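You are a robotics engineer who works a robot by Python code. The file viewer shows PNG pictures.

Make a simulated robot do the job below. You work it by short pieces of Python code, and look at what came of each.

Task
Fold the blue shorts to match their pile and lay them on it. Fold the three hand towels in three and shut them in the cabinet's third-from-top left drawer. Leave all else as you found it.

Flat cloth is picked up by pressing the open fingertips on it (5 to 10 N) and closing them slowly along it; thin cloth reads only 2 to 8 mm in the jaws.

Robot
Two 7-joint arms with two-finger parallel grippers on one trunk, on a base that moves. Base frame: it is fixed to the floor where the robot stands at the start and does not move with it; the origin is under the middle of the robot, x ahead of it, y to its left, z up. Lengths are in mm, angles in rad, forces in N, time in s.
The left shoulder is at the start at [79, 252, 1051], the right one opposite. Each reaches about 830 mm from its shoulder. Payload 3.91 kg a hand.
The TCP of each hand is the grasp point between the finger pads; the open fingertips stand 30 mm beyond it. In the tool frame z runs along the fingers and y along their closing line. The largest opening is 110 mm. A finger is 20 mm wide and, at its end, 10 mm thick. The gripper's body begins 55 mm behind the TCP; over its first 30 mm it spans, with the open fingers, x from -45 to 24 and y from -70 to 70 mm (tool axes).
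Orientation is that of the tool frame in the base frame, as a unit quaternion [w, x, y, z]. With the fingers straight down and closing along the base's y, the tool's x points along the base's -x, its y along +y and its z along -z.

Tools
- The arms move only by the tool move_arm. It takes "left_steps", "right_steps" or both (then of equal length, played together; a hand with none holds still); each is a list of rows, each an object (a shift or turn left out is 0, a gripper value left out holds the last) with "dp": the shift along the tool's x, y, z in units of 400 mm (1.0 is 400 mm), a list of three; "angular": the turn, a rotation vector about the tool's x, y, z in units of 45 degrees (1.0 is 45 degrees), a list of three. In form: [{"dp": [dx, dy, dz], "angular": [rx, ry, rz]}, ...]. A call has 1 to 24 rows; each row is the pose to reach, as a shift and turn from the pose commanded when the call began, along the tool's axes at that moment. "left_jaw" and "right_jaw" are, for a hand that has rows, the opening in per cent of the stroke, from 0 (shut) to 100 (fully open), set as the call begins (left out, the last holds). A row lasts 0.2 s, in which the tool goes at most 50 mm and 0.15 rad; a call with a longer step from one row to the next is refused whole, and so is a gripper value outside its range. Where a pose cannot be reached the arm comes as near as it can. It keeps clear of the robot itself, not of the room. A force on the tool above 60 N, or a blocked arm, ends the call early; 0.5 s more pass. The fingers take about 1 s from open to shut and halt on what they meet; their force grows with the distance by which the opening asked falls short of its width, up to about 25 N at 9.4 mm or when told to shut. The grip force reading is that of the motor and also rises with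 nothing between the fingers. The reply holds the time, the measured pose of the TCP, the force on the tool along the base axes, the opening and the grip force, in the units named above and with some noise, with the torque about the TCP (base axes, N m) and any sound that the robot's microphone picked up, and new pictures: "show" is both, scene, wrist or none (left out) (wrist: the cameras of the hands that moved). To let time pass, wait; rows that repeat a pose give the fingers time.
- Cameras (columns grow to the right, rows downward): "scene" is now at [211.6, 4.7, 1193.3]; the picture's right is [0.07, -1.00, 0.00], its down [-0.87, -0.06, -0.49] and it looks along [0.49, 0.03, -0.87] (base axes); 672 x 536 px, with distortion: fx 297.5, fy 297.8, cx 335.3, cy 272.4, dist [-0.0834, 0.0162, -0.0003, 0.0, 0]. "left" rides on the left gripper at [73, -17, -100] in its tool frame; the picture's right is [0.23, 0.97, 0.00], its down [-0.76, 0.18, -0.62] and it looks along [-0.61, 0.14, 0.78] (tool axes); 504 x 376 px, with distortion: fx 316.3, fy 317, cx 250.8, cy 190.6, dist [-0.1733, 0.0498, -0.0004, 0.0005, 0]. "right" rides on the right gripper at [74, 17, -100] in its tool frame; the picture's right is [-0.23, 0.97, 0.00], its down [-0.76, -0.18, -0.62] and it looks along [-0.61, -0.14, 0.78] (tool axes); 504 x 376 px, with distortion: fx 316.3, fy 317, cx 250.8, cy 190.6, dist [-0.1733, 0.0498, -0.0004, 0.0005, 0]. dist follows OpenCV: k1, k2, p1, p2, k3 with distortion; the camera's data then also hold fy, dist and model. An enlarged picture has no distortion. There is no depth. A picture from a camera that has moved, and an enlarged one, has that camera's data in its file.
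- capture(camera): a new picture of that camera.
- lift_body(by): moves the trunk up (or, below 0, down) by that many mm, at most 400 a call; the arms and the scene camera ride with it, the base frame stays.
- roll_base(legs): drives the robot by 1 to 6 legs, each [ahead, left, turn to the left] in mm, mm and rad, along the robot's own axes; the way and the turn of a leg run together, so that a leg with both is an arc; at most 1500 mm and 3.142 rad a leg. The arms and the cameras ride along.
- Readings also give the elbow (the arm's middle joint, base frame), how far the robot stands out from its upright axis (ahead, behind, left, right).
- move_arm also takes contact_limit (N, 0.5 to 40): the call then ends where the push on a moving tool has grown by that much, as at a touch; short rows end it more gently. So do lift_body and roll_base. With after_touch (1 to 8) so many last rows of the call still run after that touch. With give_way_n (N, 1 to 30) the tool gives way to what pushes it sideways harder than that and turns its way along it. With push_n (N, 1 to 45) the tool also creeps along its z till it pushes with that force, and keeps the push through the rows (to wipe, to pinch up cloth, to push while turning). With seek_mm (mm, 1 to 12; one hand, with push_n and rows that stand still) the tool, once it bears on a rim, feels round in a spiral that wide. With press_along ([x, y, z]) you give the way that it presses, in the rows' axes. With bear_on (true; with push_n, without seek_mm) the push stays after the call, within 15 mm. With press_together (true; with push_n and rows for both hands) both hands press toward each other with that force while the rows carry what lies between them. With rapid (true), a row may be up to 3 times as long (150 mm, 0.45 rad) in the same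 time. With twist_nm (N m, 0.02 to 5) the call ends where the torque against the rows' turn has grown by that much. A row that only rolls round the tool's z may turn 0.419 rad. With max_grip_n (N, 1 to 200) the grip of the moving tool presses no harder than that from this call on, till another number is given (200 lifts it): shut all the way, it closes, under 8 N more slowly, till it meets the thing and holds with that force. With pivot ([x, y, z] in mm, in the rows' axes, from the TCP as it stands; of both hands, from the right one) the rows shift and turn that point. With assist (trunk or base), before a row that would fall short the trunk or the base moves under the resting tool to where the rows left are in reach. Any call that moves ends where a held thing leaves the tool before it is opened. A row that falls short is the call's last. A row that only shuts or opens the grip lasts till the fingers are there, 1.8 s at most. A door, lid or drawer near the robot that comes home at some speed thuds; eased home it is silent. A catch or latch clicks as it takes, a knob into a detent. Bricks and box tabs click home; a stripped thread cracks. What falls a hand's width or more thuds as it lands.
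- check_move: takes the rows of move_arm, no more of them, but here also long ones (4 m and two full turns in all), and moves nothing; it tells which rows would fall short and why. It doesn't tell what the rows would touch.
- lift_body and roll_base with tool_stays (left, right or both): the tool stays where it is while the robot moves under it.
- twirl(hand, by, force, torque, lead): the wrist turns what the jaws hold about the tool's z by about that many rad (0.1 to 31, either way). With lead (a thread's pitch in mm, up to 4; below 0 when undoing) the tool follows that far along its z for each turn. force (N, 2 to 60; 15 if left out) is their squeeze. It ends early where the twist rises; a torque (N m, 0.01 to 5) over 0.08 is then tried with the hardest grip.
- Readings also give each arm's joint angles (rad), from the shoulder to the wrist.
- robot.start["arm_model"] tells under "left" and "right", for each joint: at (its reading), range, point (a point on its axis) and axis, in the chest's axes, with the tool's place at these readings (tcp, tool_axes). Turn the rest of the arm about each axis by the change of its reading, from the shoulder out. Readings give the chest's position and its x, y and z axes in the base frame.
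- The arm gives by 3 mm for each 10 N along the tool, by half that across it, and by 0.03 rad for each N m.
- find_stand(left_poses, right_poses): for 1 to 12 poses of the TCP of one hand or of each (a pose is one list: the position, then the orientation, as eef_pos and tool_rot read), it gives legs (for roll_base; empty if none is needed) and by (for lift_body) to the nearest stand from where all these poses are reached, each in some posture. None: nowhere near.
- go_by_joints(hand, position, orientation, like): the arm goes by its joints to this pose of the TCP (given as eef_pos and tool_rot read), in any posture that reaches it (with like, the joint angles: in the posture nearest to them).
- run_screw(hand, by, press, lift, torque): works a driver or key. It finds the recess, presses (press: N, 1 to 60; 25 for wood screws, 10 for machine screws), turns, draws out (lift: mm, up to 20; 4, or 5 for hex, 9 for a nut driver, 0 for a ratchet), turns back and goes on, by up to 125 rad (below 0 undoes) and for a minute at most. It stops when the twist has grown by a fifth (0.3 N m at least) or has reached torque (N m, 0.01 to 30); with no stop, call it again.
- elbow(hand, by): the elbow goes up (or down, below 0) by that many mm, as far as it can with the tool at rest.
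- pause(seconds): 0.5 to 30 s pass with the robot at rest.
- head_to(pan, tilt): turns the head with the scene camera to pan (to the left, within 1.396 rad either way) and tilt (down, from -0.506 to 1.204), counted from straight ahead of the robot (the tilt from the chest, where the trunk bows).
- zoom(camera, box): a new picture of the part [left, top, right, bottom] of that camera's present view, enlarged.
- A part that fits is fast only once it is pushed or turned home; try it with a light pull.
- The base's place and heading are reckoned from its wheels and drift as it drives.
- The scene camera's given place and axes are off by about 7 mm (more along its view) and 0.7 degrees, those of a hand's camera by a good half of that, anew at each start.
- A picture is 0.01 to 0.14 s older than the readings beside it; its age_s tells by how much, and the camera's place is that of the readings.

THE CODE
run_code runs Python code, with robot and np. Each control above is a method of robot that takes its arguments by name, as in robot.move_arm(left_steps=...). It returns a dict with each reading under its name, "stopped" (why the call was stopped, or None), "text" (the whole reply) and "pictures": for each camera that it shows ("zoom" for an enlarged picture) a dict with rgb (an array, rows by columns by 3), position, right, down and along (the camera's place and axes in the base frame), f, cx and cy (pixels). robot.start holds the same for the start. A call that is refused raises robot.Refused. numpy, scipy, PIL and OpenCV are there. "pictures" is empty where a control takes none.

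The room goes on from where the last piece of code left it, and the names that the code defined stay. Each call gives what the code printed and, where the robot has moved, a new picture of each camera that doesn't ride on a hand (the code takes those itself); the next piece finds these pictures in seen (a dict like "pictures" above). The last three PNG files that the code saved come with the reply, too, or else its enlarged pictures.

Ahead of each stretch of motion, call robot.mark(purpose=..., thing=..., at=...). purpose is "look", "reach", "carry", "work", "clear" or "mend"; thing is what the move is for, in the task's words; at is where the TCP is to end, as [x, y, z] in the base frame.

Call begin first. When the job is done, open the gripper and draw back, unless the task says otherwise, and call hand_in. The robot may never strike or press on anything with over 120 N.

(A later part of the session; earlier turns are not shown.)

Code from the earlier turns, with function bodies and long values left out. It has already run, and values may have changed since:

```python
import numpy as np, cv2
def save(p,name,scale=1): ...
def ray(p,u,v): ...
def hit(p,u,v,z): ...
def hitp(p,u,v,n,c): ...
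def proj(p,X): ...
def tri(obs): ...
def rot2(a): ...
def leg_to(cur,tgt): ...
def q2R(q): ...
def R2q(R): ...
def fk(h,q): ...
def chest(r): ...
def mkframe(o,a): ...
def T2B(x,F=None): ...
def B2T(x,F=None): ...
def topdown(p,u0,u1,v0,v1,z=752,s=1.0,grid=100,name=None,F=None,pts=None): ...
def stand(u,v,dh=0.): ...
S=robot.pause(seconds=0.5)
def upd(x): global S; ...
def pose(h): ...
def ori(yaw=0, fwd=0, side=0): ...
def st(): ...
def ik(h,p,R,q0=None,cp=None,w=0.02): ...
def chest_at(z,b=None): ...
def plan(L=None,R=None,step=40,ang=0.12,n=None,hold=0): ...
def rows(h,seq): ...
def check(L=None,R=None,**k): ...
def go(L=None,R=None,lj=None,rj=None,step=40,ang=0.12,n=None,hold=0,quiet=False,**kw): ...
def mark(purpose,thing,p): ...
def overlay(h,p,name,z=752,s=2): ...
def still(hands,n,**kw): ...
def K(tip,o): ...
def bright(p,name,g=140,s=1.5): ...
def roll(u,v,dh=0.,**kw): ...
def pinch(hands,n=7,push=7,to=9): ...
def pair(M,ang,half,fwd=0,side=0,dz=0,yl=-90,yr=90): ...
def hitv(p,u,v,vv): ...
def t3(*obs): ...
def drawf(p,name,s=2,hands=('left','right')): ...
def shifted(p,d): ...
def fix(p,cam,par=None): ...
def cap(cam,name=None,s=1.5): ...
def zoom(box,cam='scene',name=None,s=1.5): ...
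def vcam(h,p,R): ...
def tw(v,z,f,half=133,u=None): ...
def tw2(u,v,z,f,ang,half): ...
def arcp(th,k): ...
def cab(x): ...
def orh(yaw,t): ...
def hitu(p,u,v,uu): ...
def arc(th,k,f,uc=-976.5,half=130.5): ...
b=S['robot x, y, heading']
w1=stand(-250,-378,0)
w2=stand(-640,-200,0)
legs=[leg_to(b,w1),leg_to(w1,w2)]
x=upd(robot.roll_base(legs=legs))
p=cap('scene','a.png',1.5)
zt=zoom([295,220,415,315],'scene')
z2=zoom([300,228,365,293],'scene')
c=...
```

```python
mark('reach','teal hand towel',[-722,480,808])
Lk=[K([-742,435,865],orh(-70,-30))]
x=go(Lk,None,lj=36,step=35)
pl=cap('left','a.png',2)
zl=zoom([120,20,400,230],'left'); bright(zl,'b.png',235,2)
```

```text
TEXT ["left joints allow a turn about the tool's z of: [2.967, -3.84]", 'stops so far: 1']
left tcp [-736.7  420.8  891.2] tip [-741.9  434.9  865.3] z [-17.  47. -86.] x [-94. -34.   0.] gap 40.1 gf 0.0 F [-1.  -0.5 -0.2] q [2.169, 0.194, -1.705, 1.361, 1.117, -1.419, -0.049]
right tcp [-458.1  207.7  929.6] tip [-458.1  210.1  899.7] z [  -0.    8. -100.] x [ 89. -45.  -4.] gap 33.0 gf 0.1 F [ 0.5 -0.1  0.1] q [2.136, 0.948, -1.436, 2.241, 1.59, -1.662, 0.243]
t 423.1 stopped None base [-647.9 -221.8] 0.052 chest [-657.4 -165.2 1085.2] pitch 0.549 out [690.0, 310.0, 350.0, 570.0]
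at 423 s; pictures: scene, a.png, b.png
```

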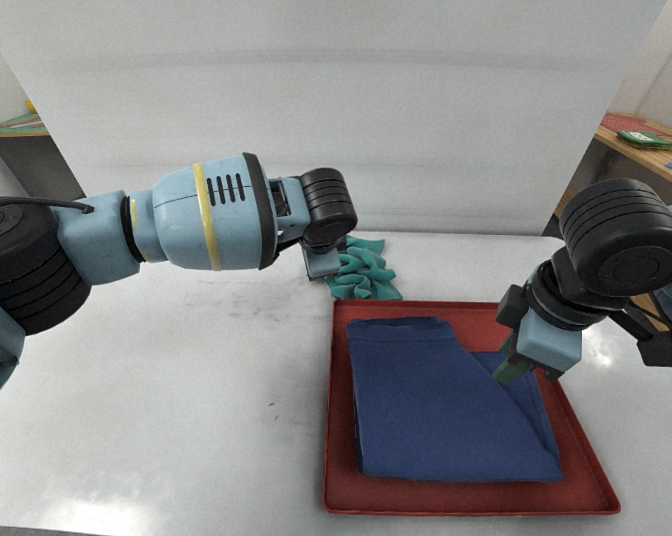

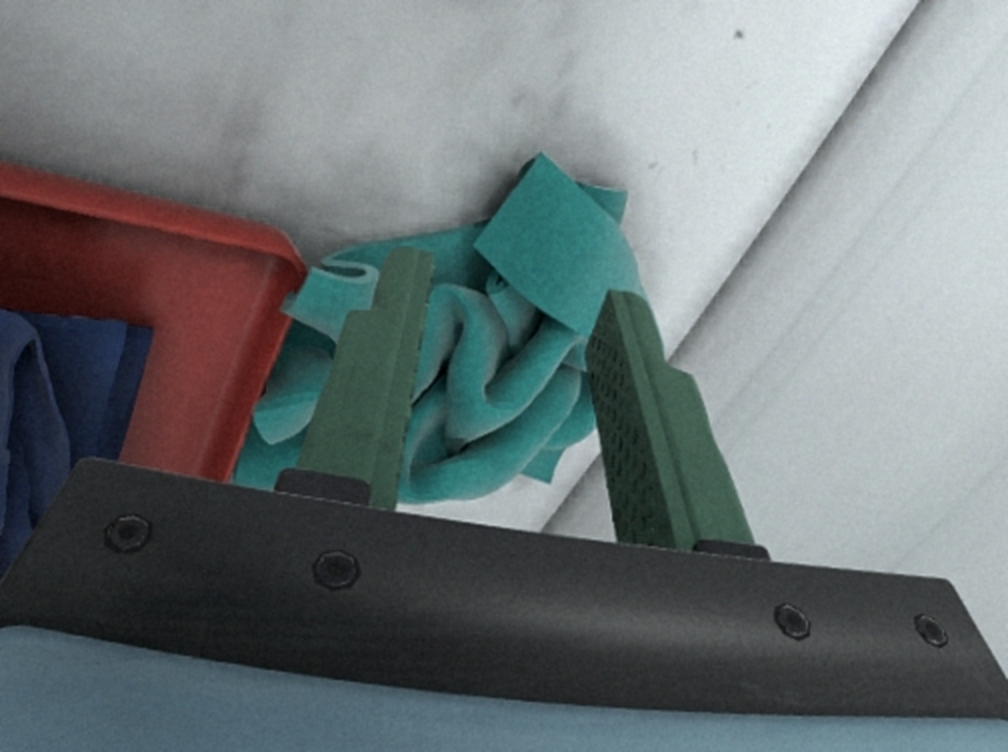

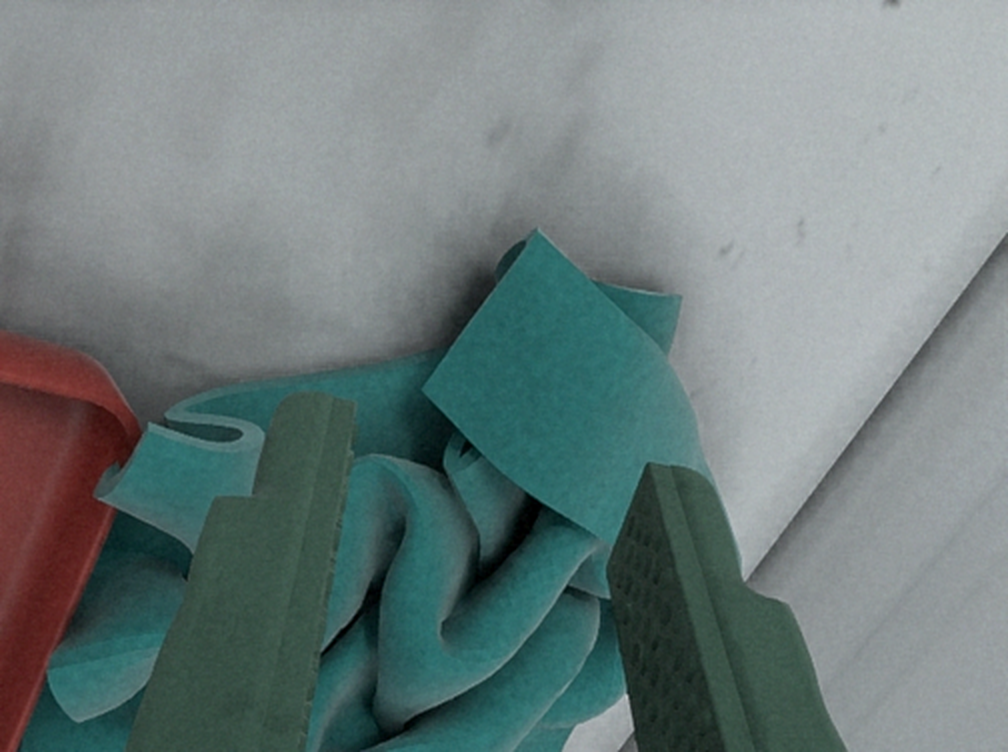

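```python
for nm,a,b in [('A',(320,597),(422,392)),('Aleft',(118,568),(537,228)),('bit',(150,408),(682,296)),('D',(487,812),(97,497)),('under',(362,545),(446,465)),('Dleft',(365,770),(150,425))]:
    print(nm,t3((zt,a[0]/1.8,a[1]/1.8),(zl,b[0]/2,b[1]/2)))
print('B',t3((zt,900/1.8,200/1.8),(pl,550/2,482/2)))
# short edge points by epipolar matching
edge_s=[(320,597),(335,545),(350,490),(362,445),(375,400),(390,345)]
edge_l=np.array([(422,392),(450,425),(480,455),(520,487),(555,510),(595,535)])
ts=np.linspace(0,len(edge_l)-1,200); EL=np.stack([np.interp(ts,np.arange(len(edge_l)),edge_l[:,i]) for i in (0,1)],1)
for a in edge_s:
    r=[t3((zt,a[0]/1.8,a[1]/1.8),(zl,b[0]/2,b[1]/2)) for b in EL]; i=int(np.argmin([q[1][0] for q in r])); print(a,EL[i],r[i])
print('lower edge',[B2T(hit(zl,a/2,b/2,755)) for a,b in ((440,352),(330,370),(220,388))])
print('rim',t3((zt,405/1.8,815/1.8),(zl,118/2,398/2)))
```

```text
A (array([-719.4,  500.8,  763. ]), [3.0, 3.0])
Aleft (array([-767.4,  503.8,  767.1]), [3.0, 3.0])
bit (array([-769.9,  581.5,  749.1]), [4.0, 4.0])
D (array([-677.2,  426.2,  774.8]), [1.7, 1.7])
under (array([-708.8,  506. ,  777. ]), [1.4, 1.4])
Dleft (array([-702.8,  423.8,  788.9]), [1.8, 1.8])
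B (array([-570.4,  681.2,  748.7]), [5.7, 5.7])
(320, 597) [436.8 409.4] (array([-718.3,  503.9,  763.7]), [0.1, 0.1])
(335, 545) [470.5 445.5] (array([-715.2,  511.7,  773.2]), [0.1, 0.1])
(350, 490) [509.5 478.6] (array([-712.4,  522.9,  780.5]), [0.1, 0.1])
(362, 445) [544.3 502.9] (array([-710.3,  534.7,  784.7]), [0.0, 0.0])
(375, 400) [577.9 524.3] (array([-708.1,  548.1,  787.3]), [0.1, 0.1])
(390, 345) [595. 535.] (array([-705.6,  561.3,  788.8]), [4.0, 4.0])
lower edge [array([-730.3,  502.5,  755. ]), array([-716.1,  475.4,  755. ]), array([-703.1,  450.7,  755. ])]
rim (array([-696.4,  426.3,  769.8]), [4.3, 4.3])
at 423 s; pictures: none, as the robot has not moved
```

```python
mark('reach','teal hand towel',[-563,465,850])
x=roll(-520,-165,0.02)
Lk=[K([-740,430,890],ori(-85,5))]; Rk=[K([-500,360,880],ori(80,3)),K([-561,466,825],ori(90,0))]
c=check(Lk,Rk,step=30)
if 'every row' in c['text']:
    x=go(Lk,Rk,lj=34,rj=30,step=30)
    pr=cap('right'); overlay('right',pr,'a.png',757,2)
    topdown(pr,-660,-480,400,580,z=756,s=4.5,grid=20,name='b.png')
    pl=cap('left','c.png',2)
```

```text
TEXT ['stops so far: 1']
Traceback (most recent call last):
  File "code129", line 4, in <module>
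    c=check(Lk,Rk,step=30)
  File "code14", line 32, in check
    pl=plan(L,R,**k); N=len(next(iter(pl.values()))); idx=np.unique(np.round(np.linspace(0,N-1,min(N,24))).astype(int))
  File "code14", line 7, in plan
    assert len(k)==K
           ^^^^^^^^^
AssertionError
at 425 s; pictures: scene
```

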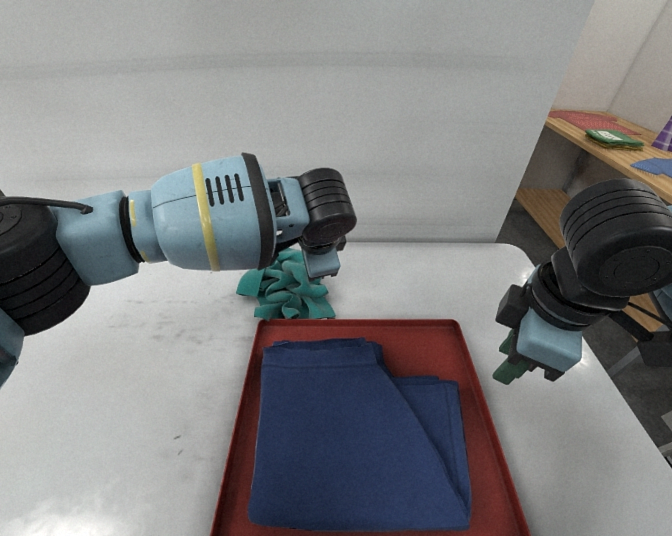

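```python
Lk=[K([-720,455,885],orh(-78,-12)),K([-770,430,890],ori(-85,5))]; Rk=[K([-470,380,880],ori(80,3)),K([-561,466,825],ori(90,0))]
c=check(Lk,Rk,step=30)
if 'every row' in c['text']:
    x=go(Lk,Rk,lj=34,rj=30,step=30)
    pr=cap('right'); overlay('right',pr,'a.png',757,2)
    topdown(pr,-660,-480,400,580,z=756,s=4.5,grid=20,name='b.png')
    pl=cap('left','c.png',2)
```

```text
rows 12 every row is in reach
TEXT ["left joints allow a turn about the tool's z of: [2.269, -3.665]", "right joints allow a turn about the tool's z of: [3.665, -2.269]", 'stops so far: 1']
left tcp [-769.4  427.2  919.5] tip [-769.4  429.8  889.6] z [   0.    9. -100.] x [-100.   -9.   -1.] gap 37.1 gf 0.1 F [-0.4 -0.1 -0.4] q [2.19, 0.677, -1.583, 1.503, 1.56, -1.546, -0.681]
right tcp [-561.1  466.2  854.3] tip [-561.   466.2  824.3] z [   0.   -0. -100.] x [100.   0.   0.] gap 33.0 gf 0.0 F [ 0.7  0.1 -0.3] q [2.04, -0.131, -1.515, 0.679, 1.471, -1.555, -0.74]
t 428.2 stopped None base [-525.1 -165.4] 0.024 chest [-525.7 -108.4 1087. ] pitch 0.547 out [690.0, 310.0, 500.0, 310.0]
at 428 s; pictures: scene, a.png, b.png, c.png
```

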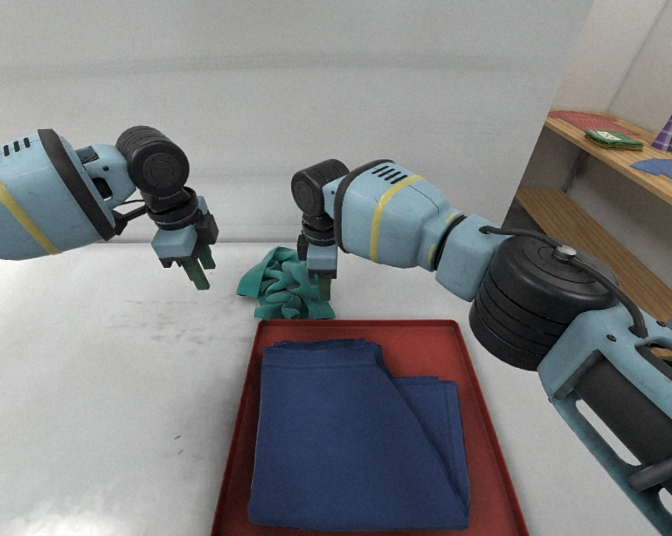

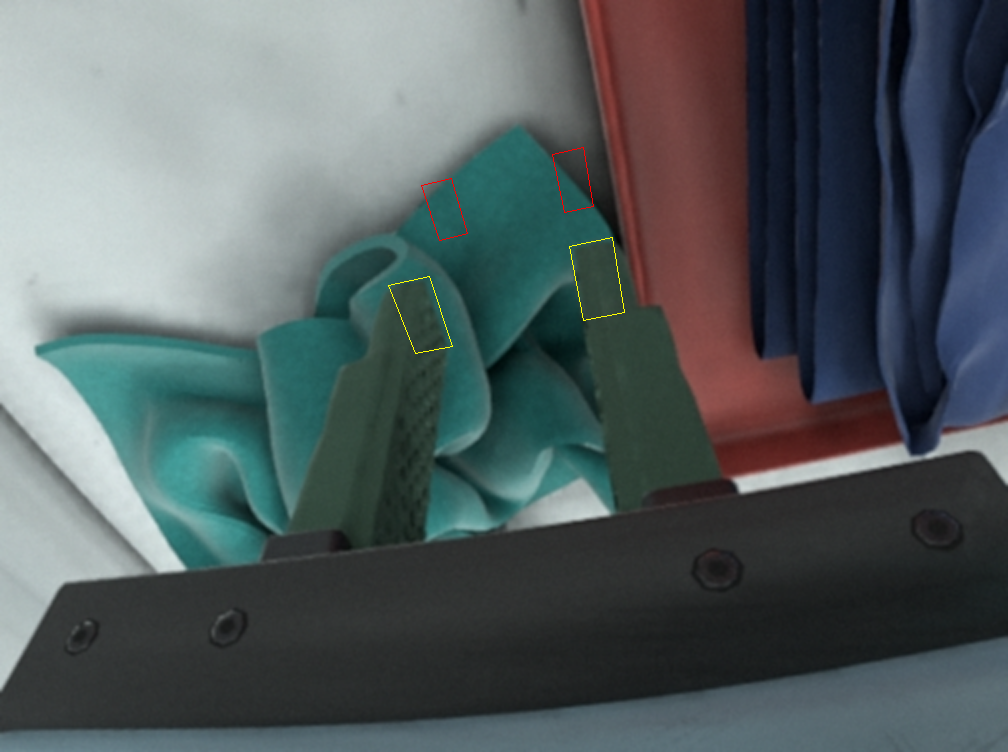

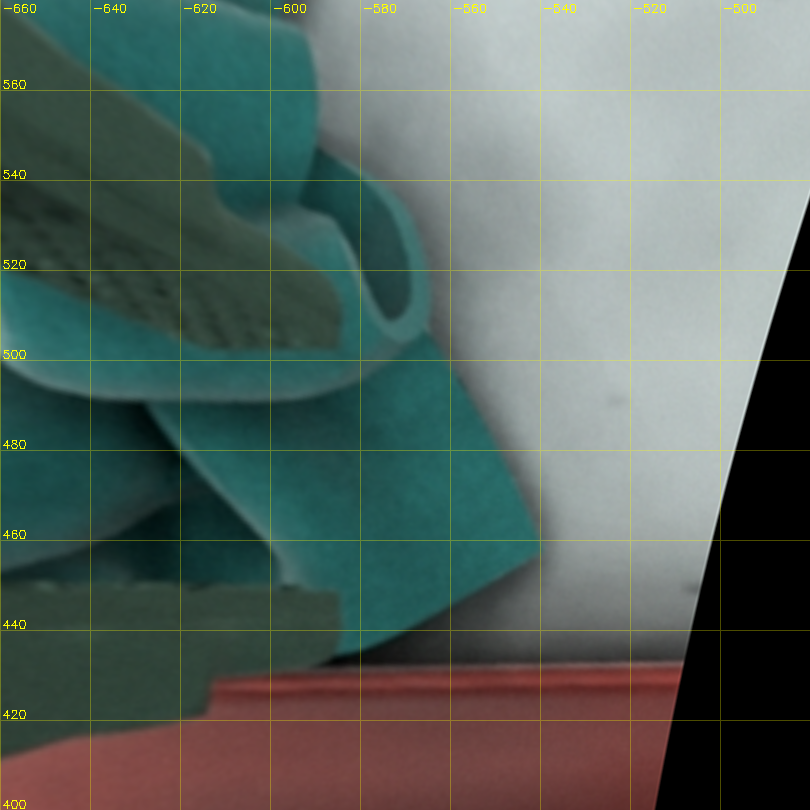

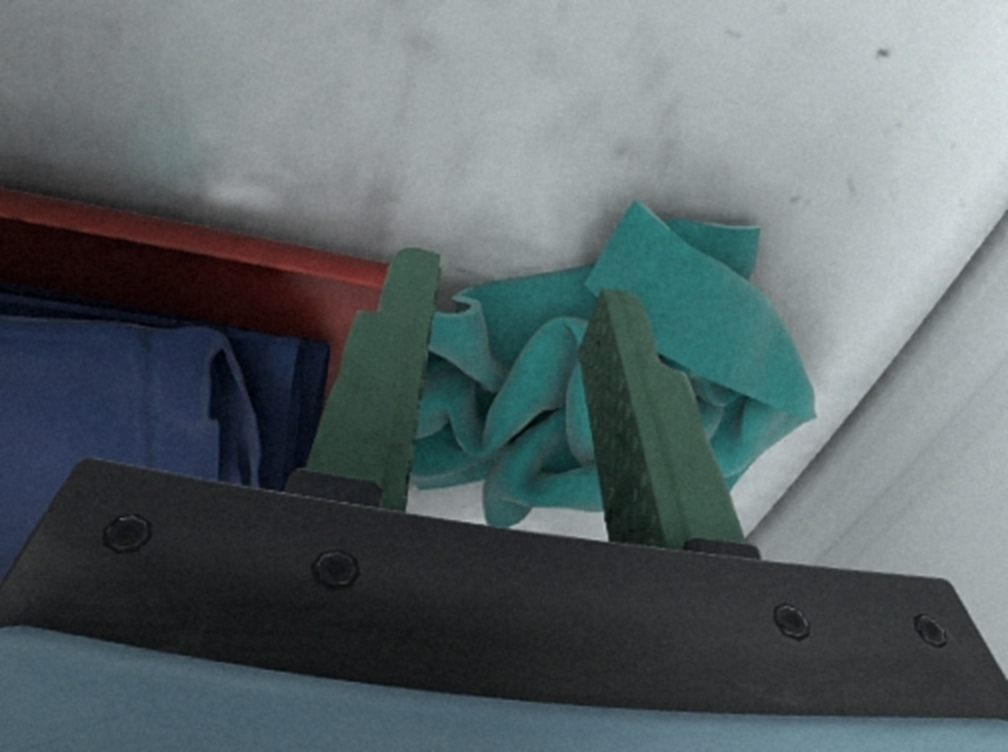

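```python
x=go(None,[K([-564.5,467.5,790],ori(110,0))],rj=22,step=15,hold=1)
pr=cap('right'); overlay('right',pr,'a.png',757,2); overlay('right',pr,'c.png',778,2)
topdown(pr,-620,-500,410,530,z=757,s=6,grid=10,name='b.png');
```

```text
TEXT ["right joints allow a turn about the tool's z of: [4.014, -1.745]", 'stops so far: 1']
left tcp [-769.6  427.2  919.6] tip [-769.6  429.8  889.7] z [   0.    9. -100.] x [-100.   -9.   -1.] gap 37.1 gf 0.1 F [-0.4 -0.2 -0.6] q [2.19, 0.677, -1.583, 1.504, 1.56, -1.546, -0.679]
right tcp [-564.9  467.3  820.7] tip [-564.8  467.4  790.7] z [   0.    0. -100.] x [94. 34.  0.] gap 24.0 gf 0.0 F [0.8 0.1 0.1] q [1.986, -0.159, -1.525, 0.625, 1.436, -1.503, -1.108]
t 429.2 stopped None base [-525.2 -165.4] 0.024 chest [-526.1 -108.4 1087. ] pitch 0.547 out [700.0, 310.0, 500.0, 320.0]
at 429 s; pictures: scene, a.png, c.png, b.png
```

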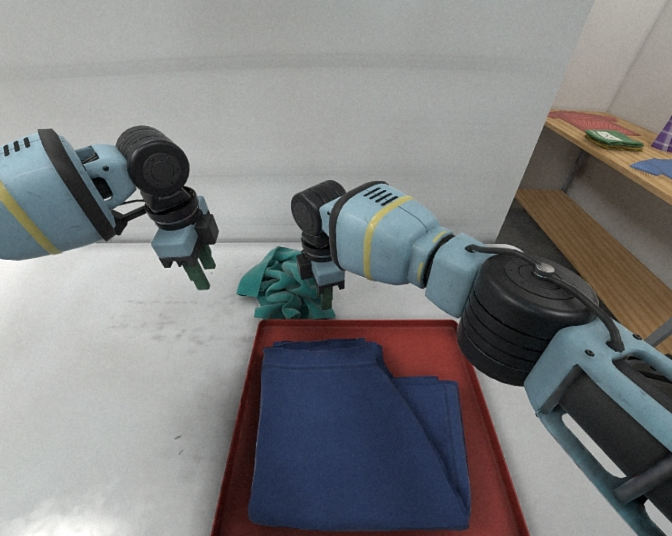

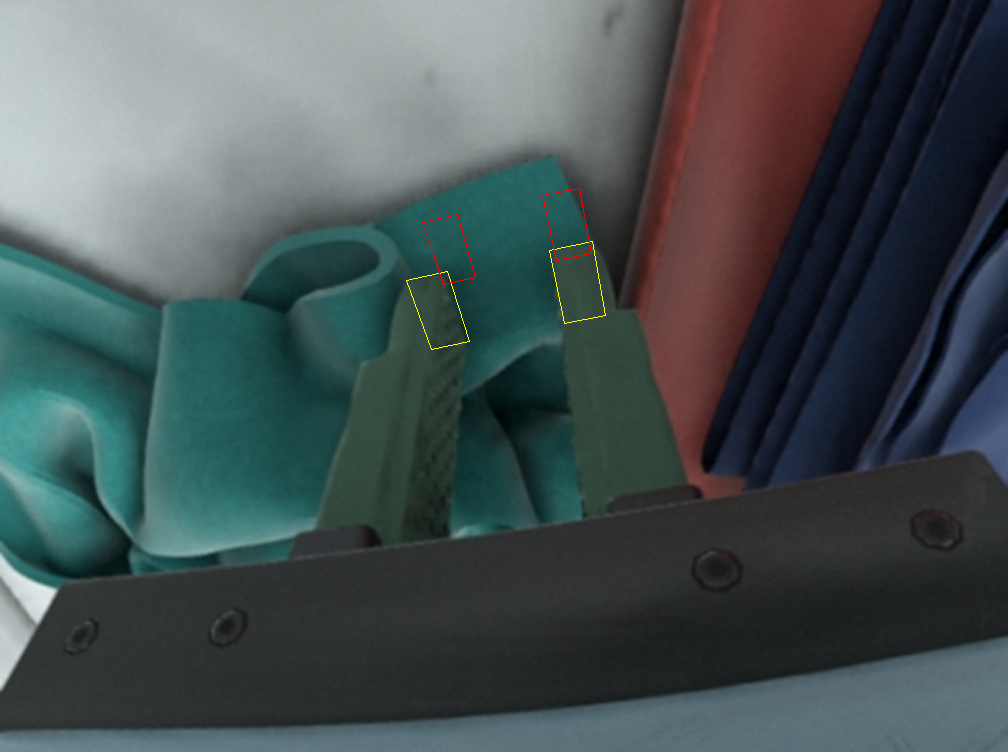

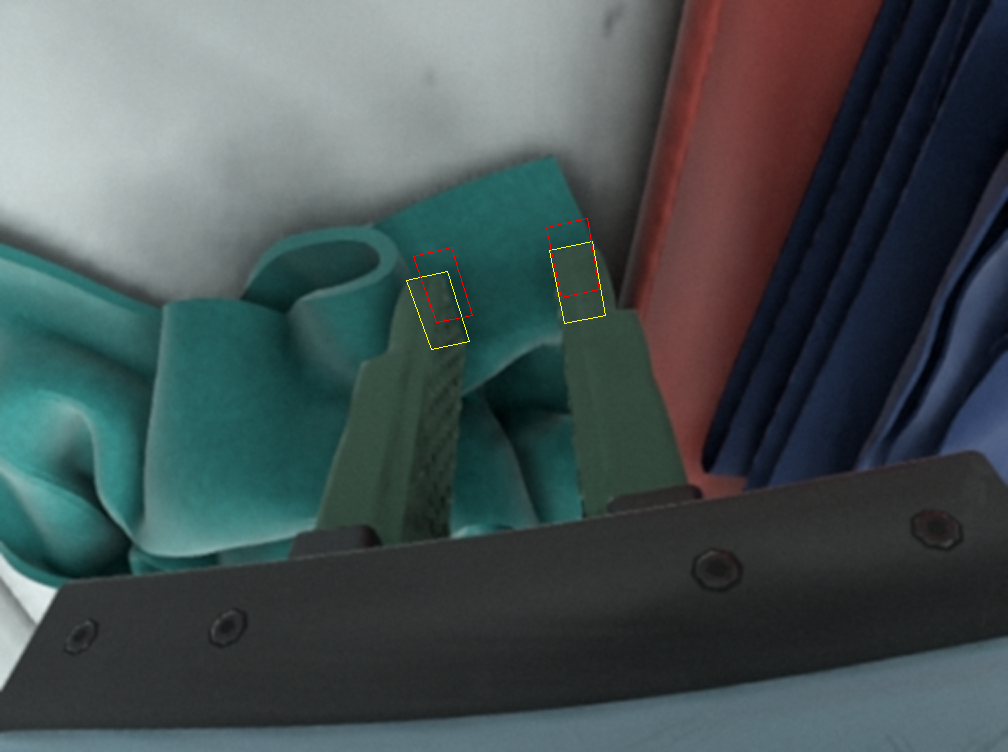

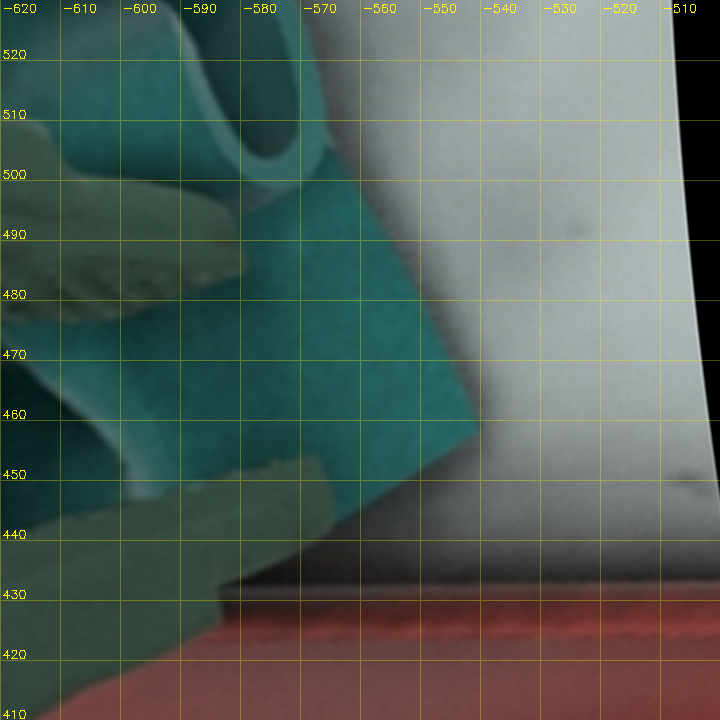

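```python
x=go(None,[K([-563.8,468.8,765],ori(110,0))],step=13,contact_limit=5,quiet=True)
still(['right'],6,push_n=7); st()
pinch(['right'],n=3); st()
pr=cap('right','a.png',2); z=zoom([235,230,375,340],'scene'); bright(z,'b.png',235,1.6)
```

```text
TEXT ["right joints allow a turn about the tool's z of: [4.189, -1.745]", 'stops so far: 1']
TEXT ['stops so far: 1']
left tcp [-769.6  426.8  920. ] tip [-769.6  429.4  890.1] z [  -0.    9. -100.] x [-100.   -9.   -1.] gap 37.1 gf 0.0 F [-0.4 -0.3 -0.4] q [2.19, 0.677, -1.583, 1.504, 1.56, -1.546, -0.679]
right tcp [-563.6  468.9  786.4] tip [-563.9  468.9  756.4] z [  -1.    0. -100.] x [94. 34. -1.] gap 24.0 gf 0.0 F [ 1.2 -1.1  7. ] q [1.929, -0.19, -1.525, 0.539, 1.408, -1.445, -1.155]
t 433.6 stopped None base [-525.2 -165.4] 0.024 chest [-525.5 -109.1 1087. ] pitch 0.547 out [700.0, 310.0, 500.0, 320.0]
TEXT ['stops so far: 1']
slow [(9.5, 1.9)] 436.0
TEXT ['stops so far: 1']
full [(0.2, 2.2)] 441.4
left tcp [-769.6  427.   920.1] tip [-769.6  429.6  890.2] z [  -0.    9. -100.] x [-100.   -9.   -1.] gap 37.1 gf 0.0 F [-0.2 -0.2 -0.5] q [2.19, 0.677, -1.583, 1.504, 1.56, -1.546, -0.679]
right tcp [-563.9  469.2  786.8] tip [-564.1  469.1  756.8] z [  -1.   -0. -100.] x [94. 34. -1.] gap 0.2 gf 2.2 F [1.2 0.6 6.2] q [1.929, -0.199, -1.52, 0.522, 1.408, -1.449, -1.173]
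t 441.4 stopped None base [-525.2 -165.4] 0.024 chest [-525.5 -108.9 1087. ] pitch 0.547 out [700.0, 310.0, 500.0, 320.0]
at 441 s; pictures: scene, a.png, b.png
```

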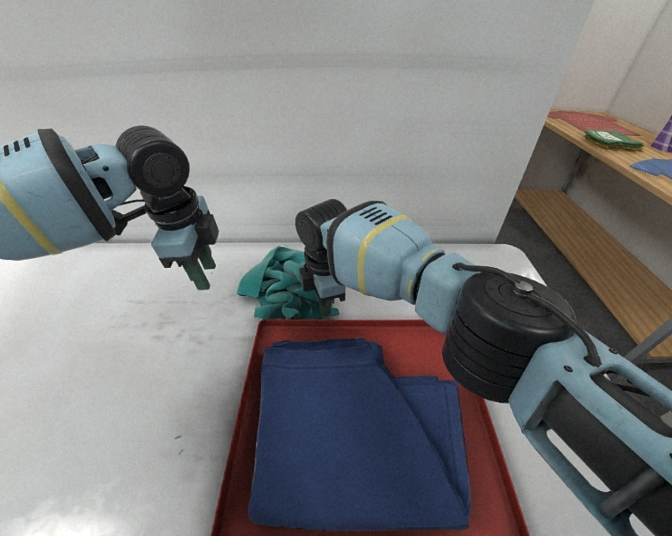

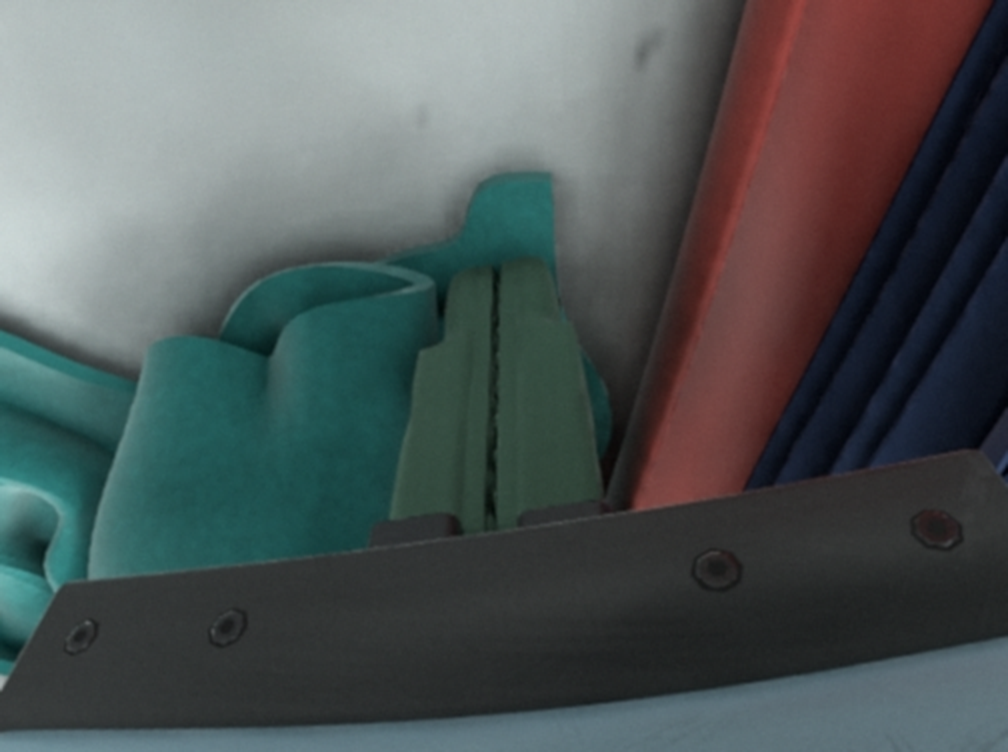

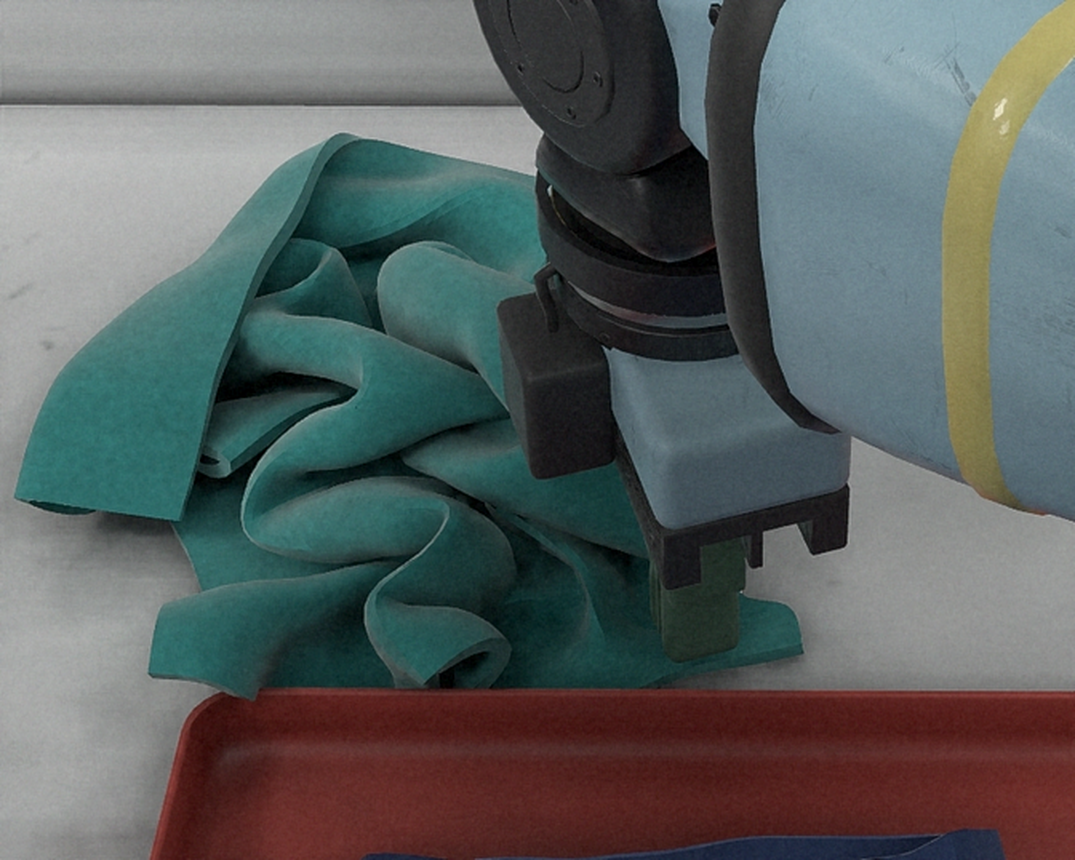

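```python
mark('mend','teal hand towel',[-505,490,787])
p0,R0=pose('right')
x=go(None,[(p0+[58,20,0],ori(104,0))],step=12,push_n=4,quiet=True); st()
p0,R0=pose('right')
x=go(None,[(p0+[0,0,14],ori(104,0))],step=14,quiet=True)
x=go(None,[(p0+[6,-8,38],ori(104,2))],rj=34,step=12,hold=1)
pr=cap('right'); overlay('right',pr,'a.png',757,2)
topdown(pr,-580,-440,410,550,z=757,s=5,grid=10,name='b.png');
```

```text
TEXT ["right joints allow a turn about the tool's z of: [4.014, -1.92]", 'stops so far: 1']
left tcp [-769.7  426.8  920.3] tip [-769.7  429.4  890.4] z [  -0.    9. -100.] x [-100.   -9.   -1.] gap 37.1 gf 0.1 F [-0.3 -0.2 -0.2] q [2.19, 0.679, -1.583, 1.506, 1.56, -1.546, -0.677]
right tcp [-506.7  488.6  787.2] tip [-506.8  488.7  757.2] z [  -0.    0. -100.] x [97. 24. -0.] gap 0.0 gf 1.3 F [-0.2 -0.2  3.9] q [1.925, -0.054, -1.497, 0.63, 1.388, -1.461, -1.101]
t 443.1 stopped None base [-525.2 -165.4] 0.024 chest [-525.4 -108.7 1087. ] pitch 0.547 out [710.0, 310.0, 500.0, 310.0]
TEXT ["right joints allow a turn about the tool's z of: [4.014, -1.92]", 'stops so far: 1']
TEXT ["right joints allow a turn about the tool's z of: [4.014, -1.92]", 'stops so far: 1']
left tcp [-769.9  427.   920. ] tip [-769.9  429.6  890.1] z [   0.    9. -100.] x [-100.   -9.   -1.] gap 37.1 gf 0.0 F [-0.5 -0.1 -0.4] q [2.19, 0.679, -1.583, 1.506, 1.56, -1.546, -0.677]
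right tcp [-500.1  479.8  824.7] tip [-500.   480.8  794.7] z [   0.    4. -100.] x [97. 25.  1.] gap 37.1 gf 0.1 F [ 0.6  0.  -0.1] q [1.967, 0.054, -1.475, 0.867, 1.374, -1.518, -0.988]
t 444.7 stopped None base [-525.2 -165.4] 0.024 chest [-526.1 -108.6 1086.9] pitch 0.547 out [700.0, 310.0, 500.0, 320.0]
at 445 s; pictures: scene, a.png, b.png
```

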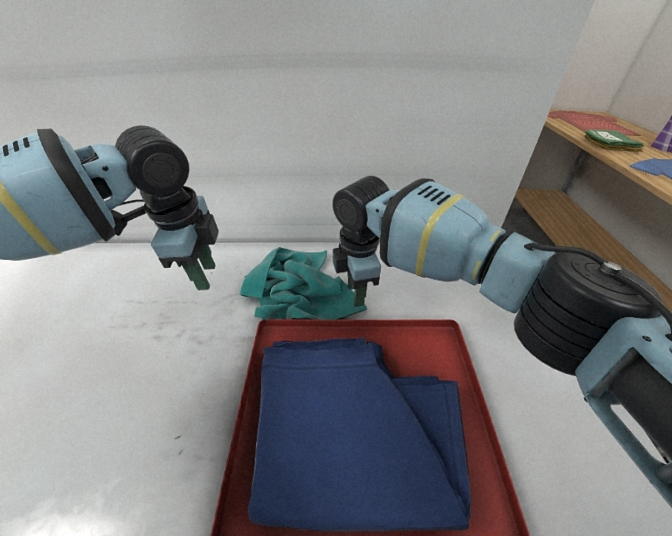

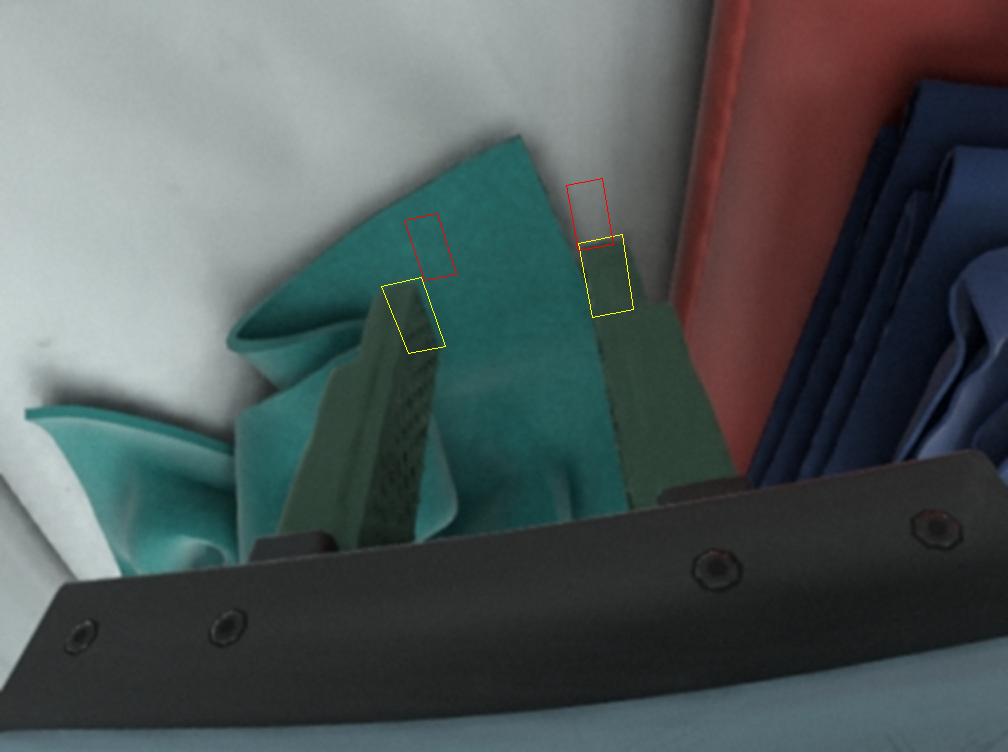

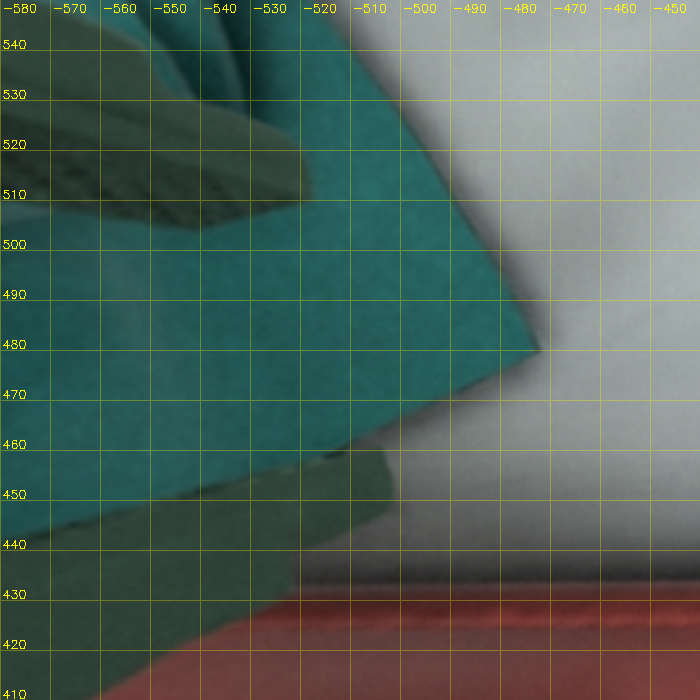

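```python
mark('mend','teal hand towel',[-496,482,786])
x=go(None,[K([-496.5,483.3,765],orh(114,2.5))],step=15,quiet=True)
still(['right'],6,push_n=7)
pinch(['right'],n=3); st()
pr=cap('right','a.png',2); z=zoom([235,230,395,340],'scene'); bright(z,'b.png',235,1.6)
```

```text
TEXT ["right joints allow a turn about the tool's z of: [4.189, -1.745]", 'stops so far: 1']
TEXT ['stops so far: 1']
TEXT ['stops so far: 1']
slow [(9.7, 0.3)] 449.9
TEXT ['stops so far: 1']
full [(4.6, 24.9)] 450.7
left tcp [-769.8  426.5  920.3] tip [-769.8  429.2  890.4] z [  -0.    9. -100.] x [-100.   -9.   -1.] gap 37.1 gf 0.1 F [-0.5 -0.1 -0.3] q [2.19, 0.679, -1.583, 1.506, 1.56, -1.546, -0.677]
right tcp [-497.5  483.7  785.9] tip [-498.2  485.   755.9] z [  -2.    4. -100.] x [91. 41. -0.] gap 4.6 gf 24.9 F [0.5 1.2 6.9] q [1.904, 0.045, -1.478, 0.817, 1.342, -1.438, -1.196]
t 450.7 stopped None base [-525.2 -165.4] 0.024 chest [-526.  -109.  1087.1] pitch 0.547 out [710.0, 310.0, 500.0, 310.0]
at 451 s; pictures: scene, a.png, b.png
```

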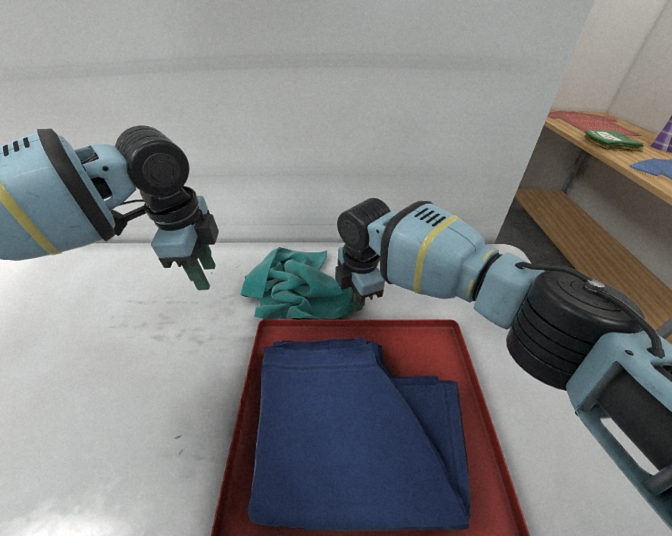

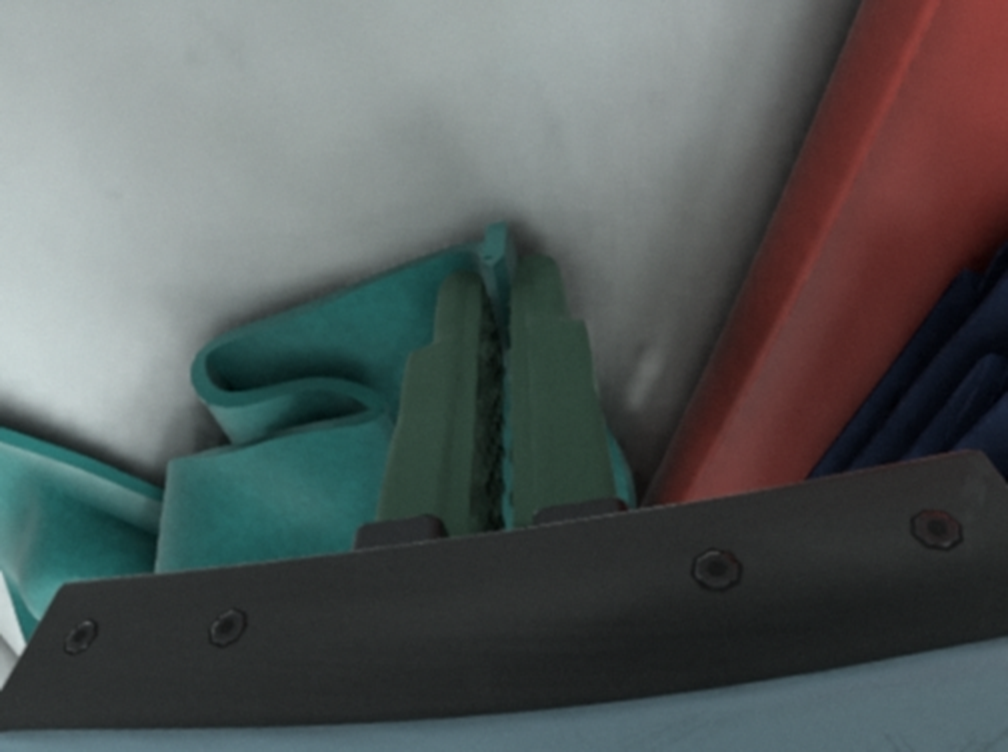

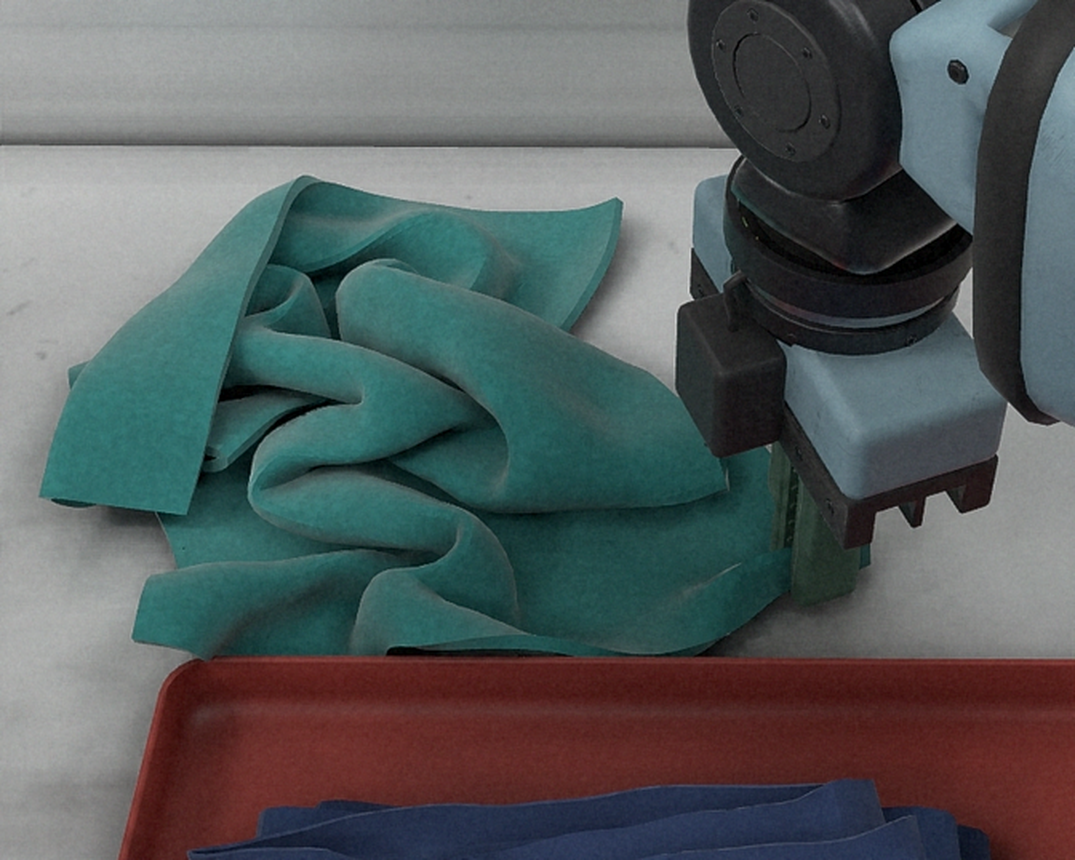

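```python
Rk=[K([-480,495,780],ori(110,5)),K([-380,525,790],ori(104,14)),K([-245,535,790],ori(100,18))]
c=check(None,Rk,step=22)
if 'every row' in c['text']:
    mark('work','teal hand towel',Rk[-1][0])
    x=go(None,Rk,step=22)
    z=zoom([235,210,495,350],'scene'); bright(z,'b.png',235,1.9)
    p=cap('scene'); topdown(p,-800,-200,380,730,z=756,s=1.8,grid=50,name='a.png')
    pl=cap('left','c.png',2)
```

```text
rows 13 every row is in reach
TEXT ["right joints allow a turn about the tool's z of: [5.236, -1.92]", 'stops so far: 1']
off target right [ 1.1 -1.5 -4.5] 0.007
left tcp [-769.8  426.9  920. ] tip [-769.8  429.6  890.1] z [  -0.    9. -100.] x [-100.   -9.   -1.] gap 37.1 gf 0.2 F [-0.4 -0.2 -0.4] q [2.196, 0.679, -1.581, 1.506, 1.562, -1.55, -0.677]
right tcp [-243.9  524.2  814. ] tip [-243.9  533.3  785.4] z [ -0.  31. -95.] x [99. 16.  5.] gap 4.4 gf 25.6 F [ 0.4  0.3 -0.3] q [1.906, 0.66, -1.443, 1.227, 1.236, -1.253, -1.122]
t 453.8 stopped None base [-525.2 -165.4] 0.024 chest [-525.9 -108.  1085.2] pitch 0.549 out [720.0, 310.0, 500.0, 500.0]
at 454 s; pictures: scene, b.png, a.png, c.png
```

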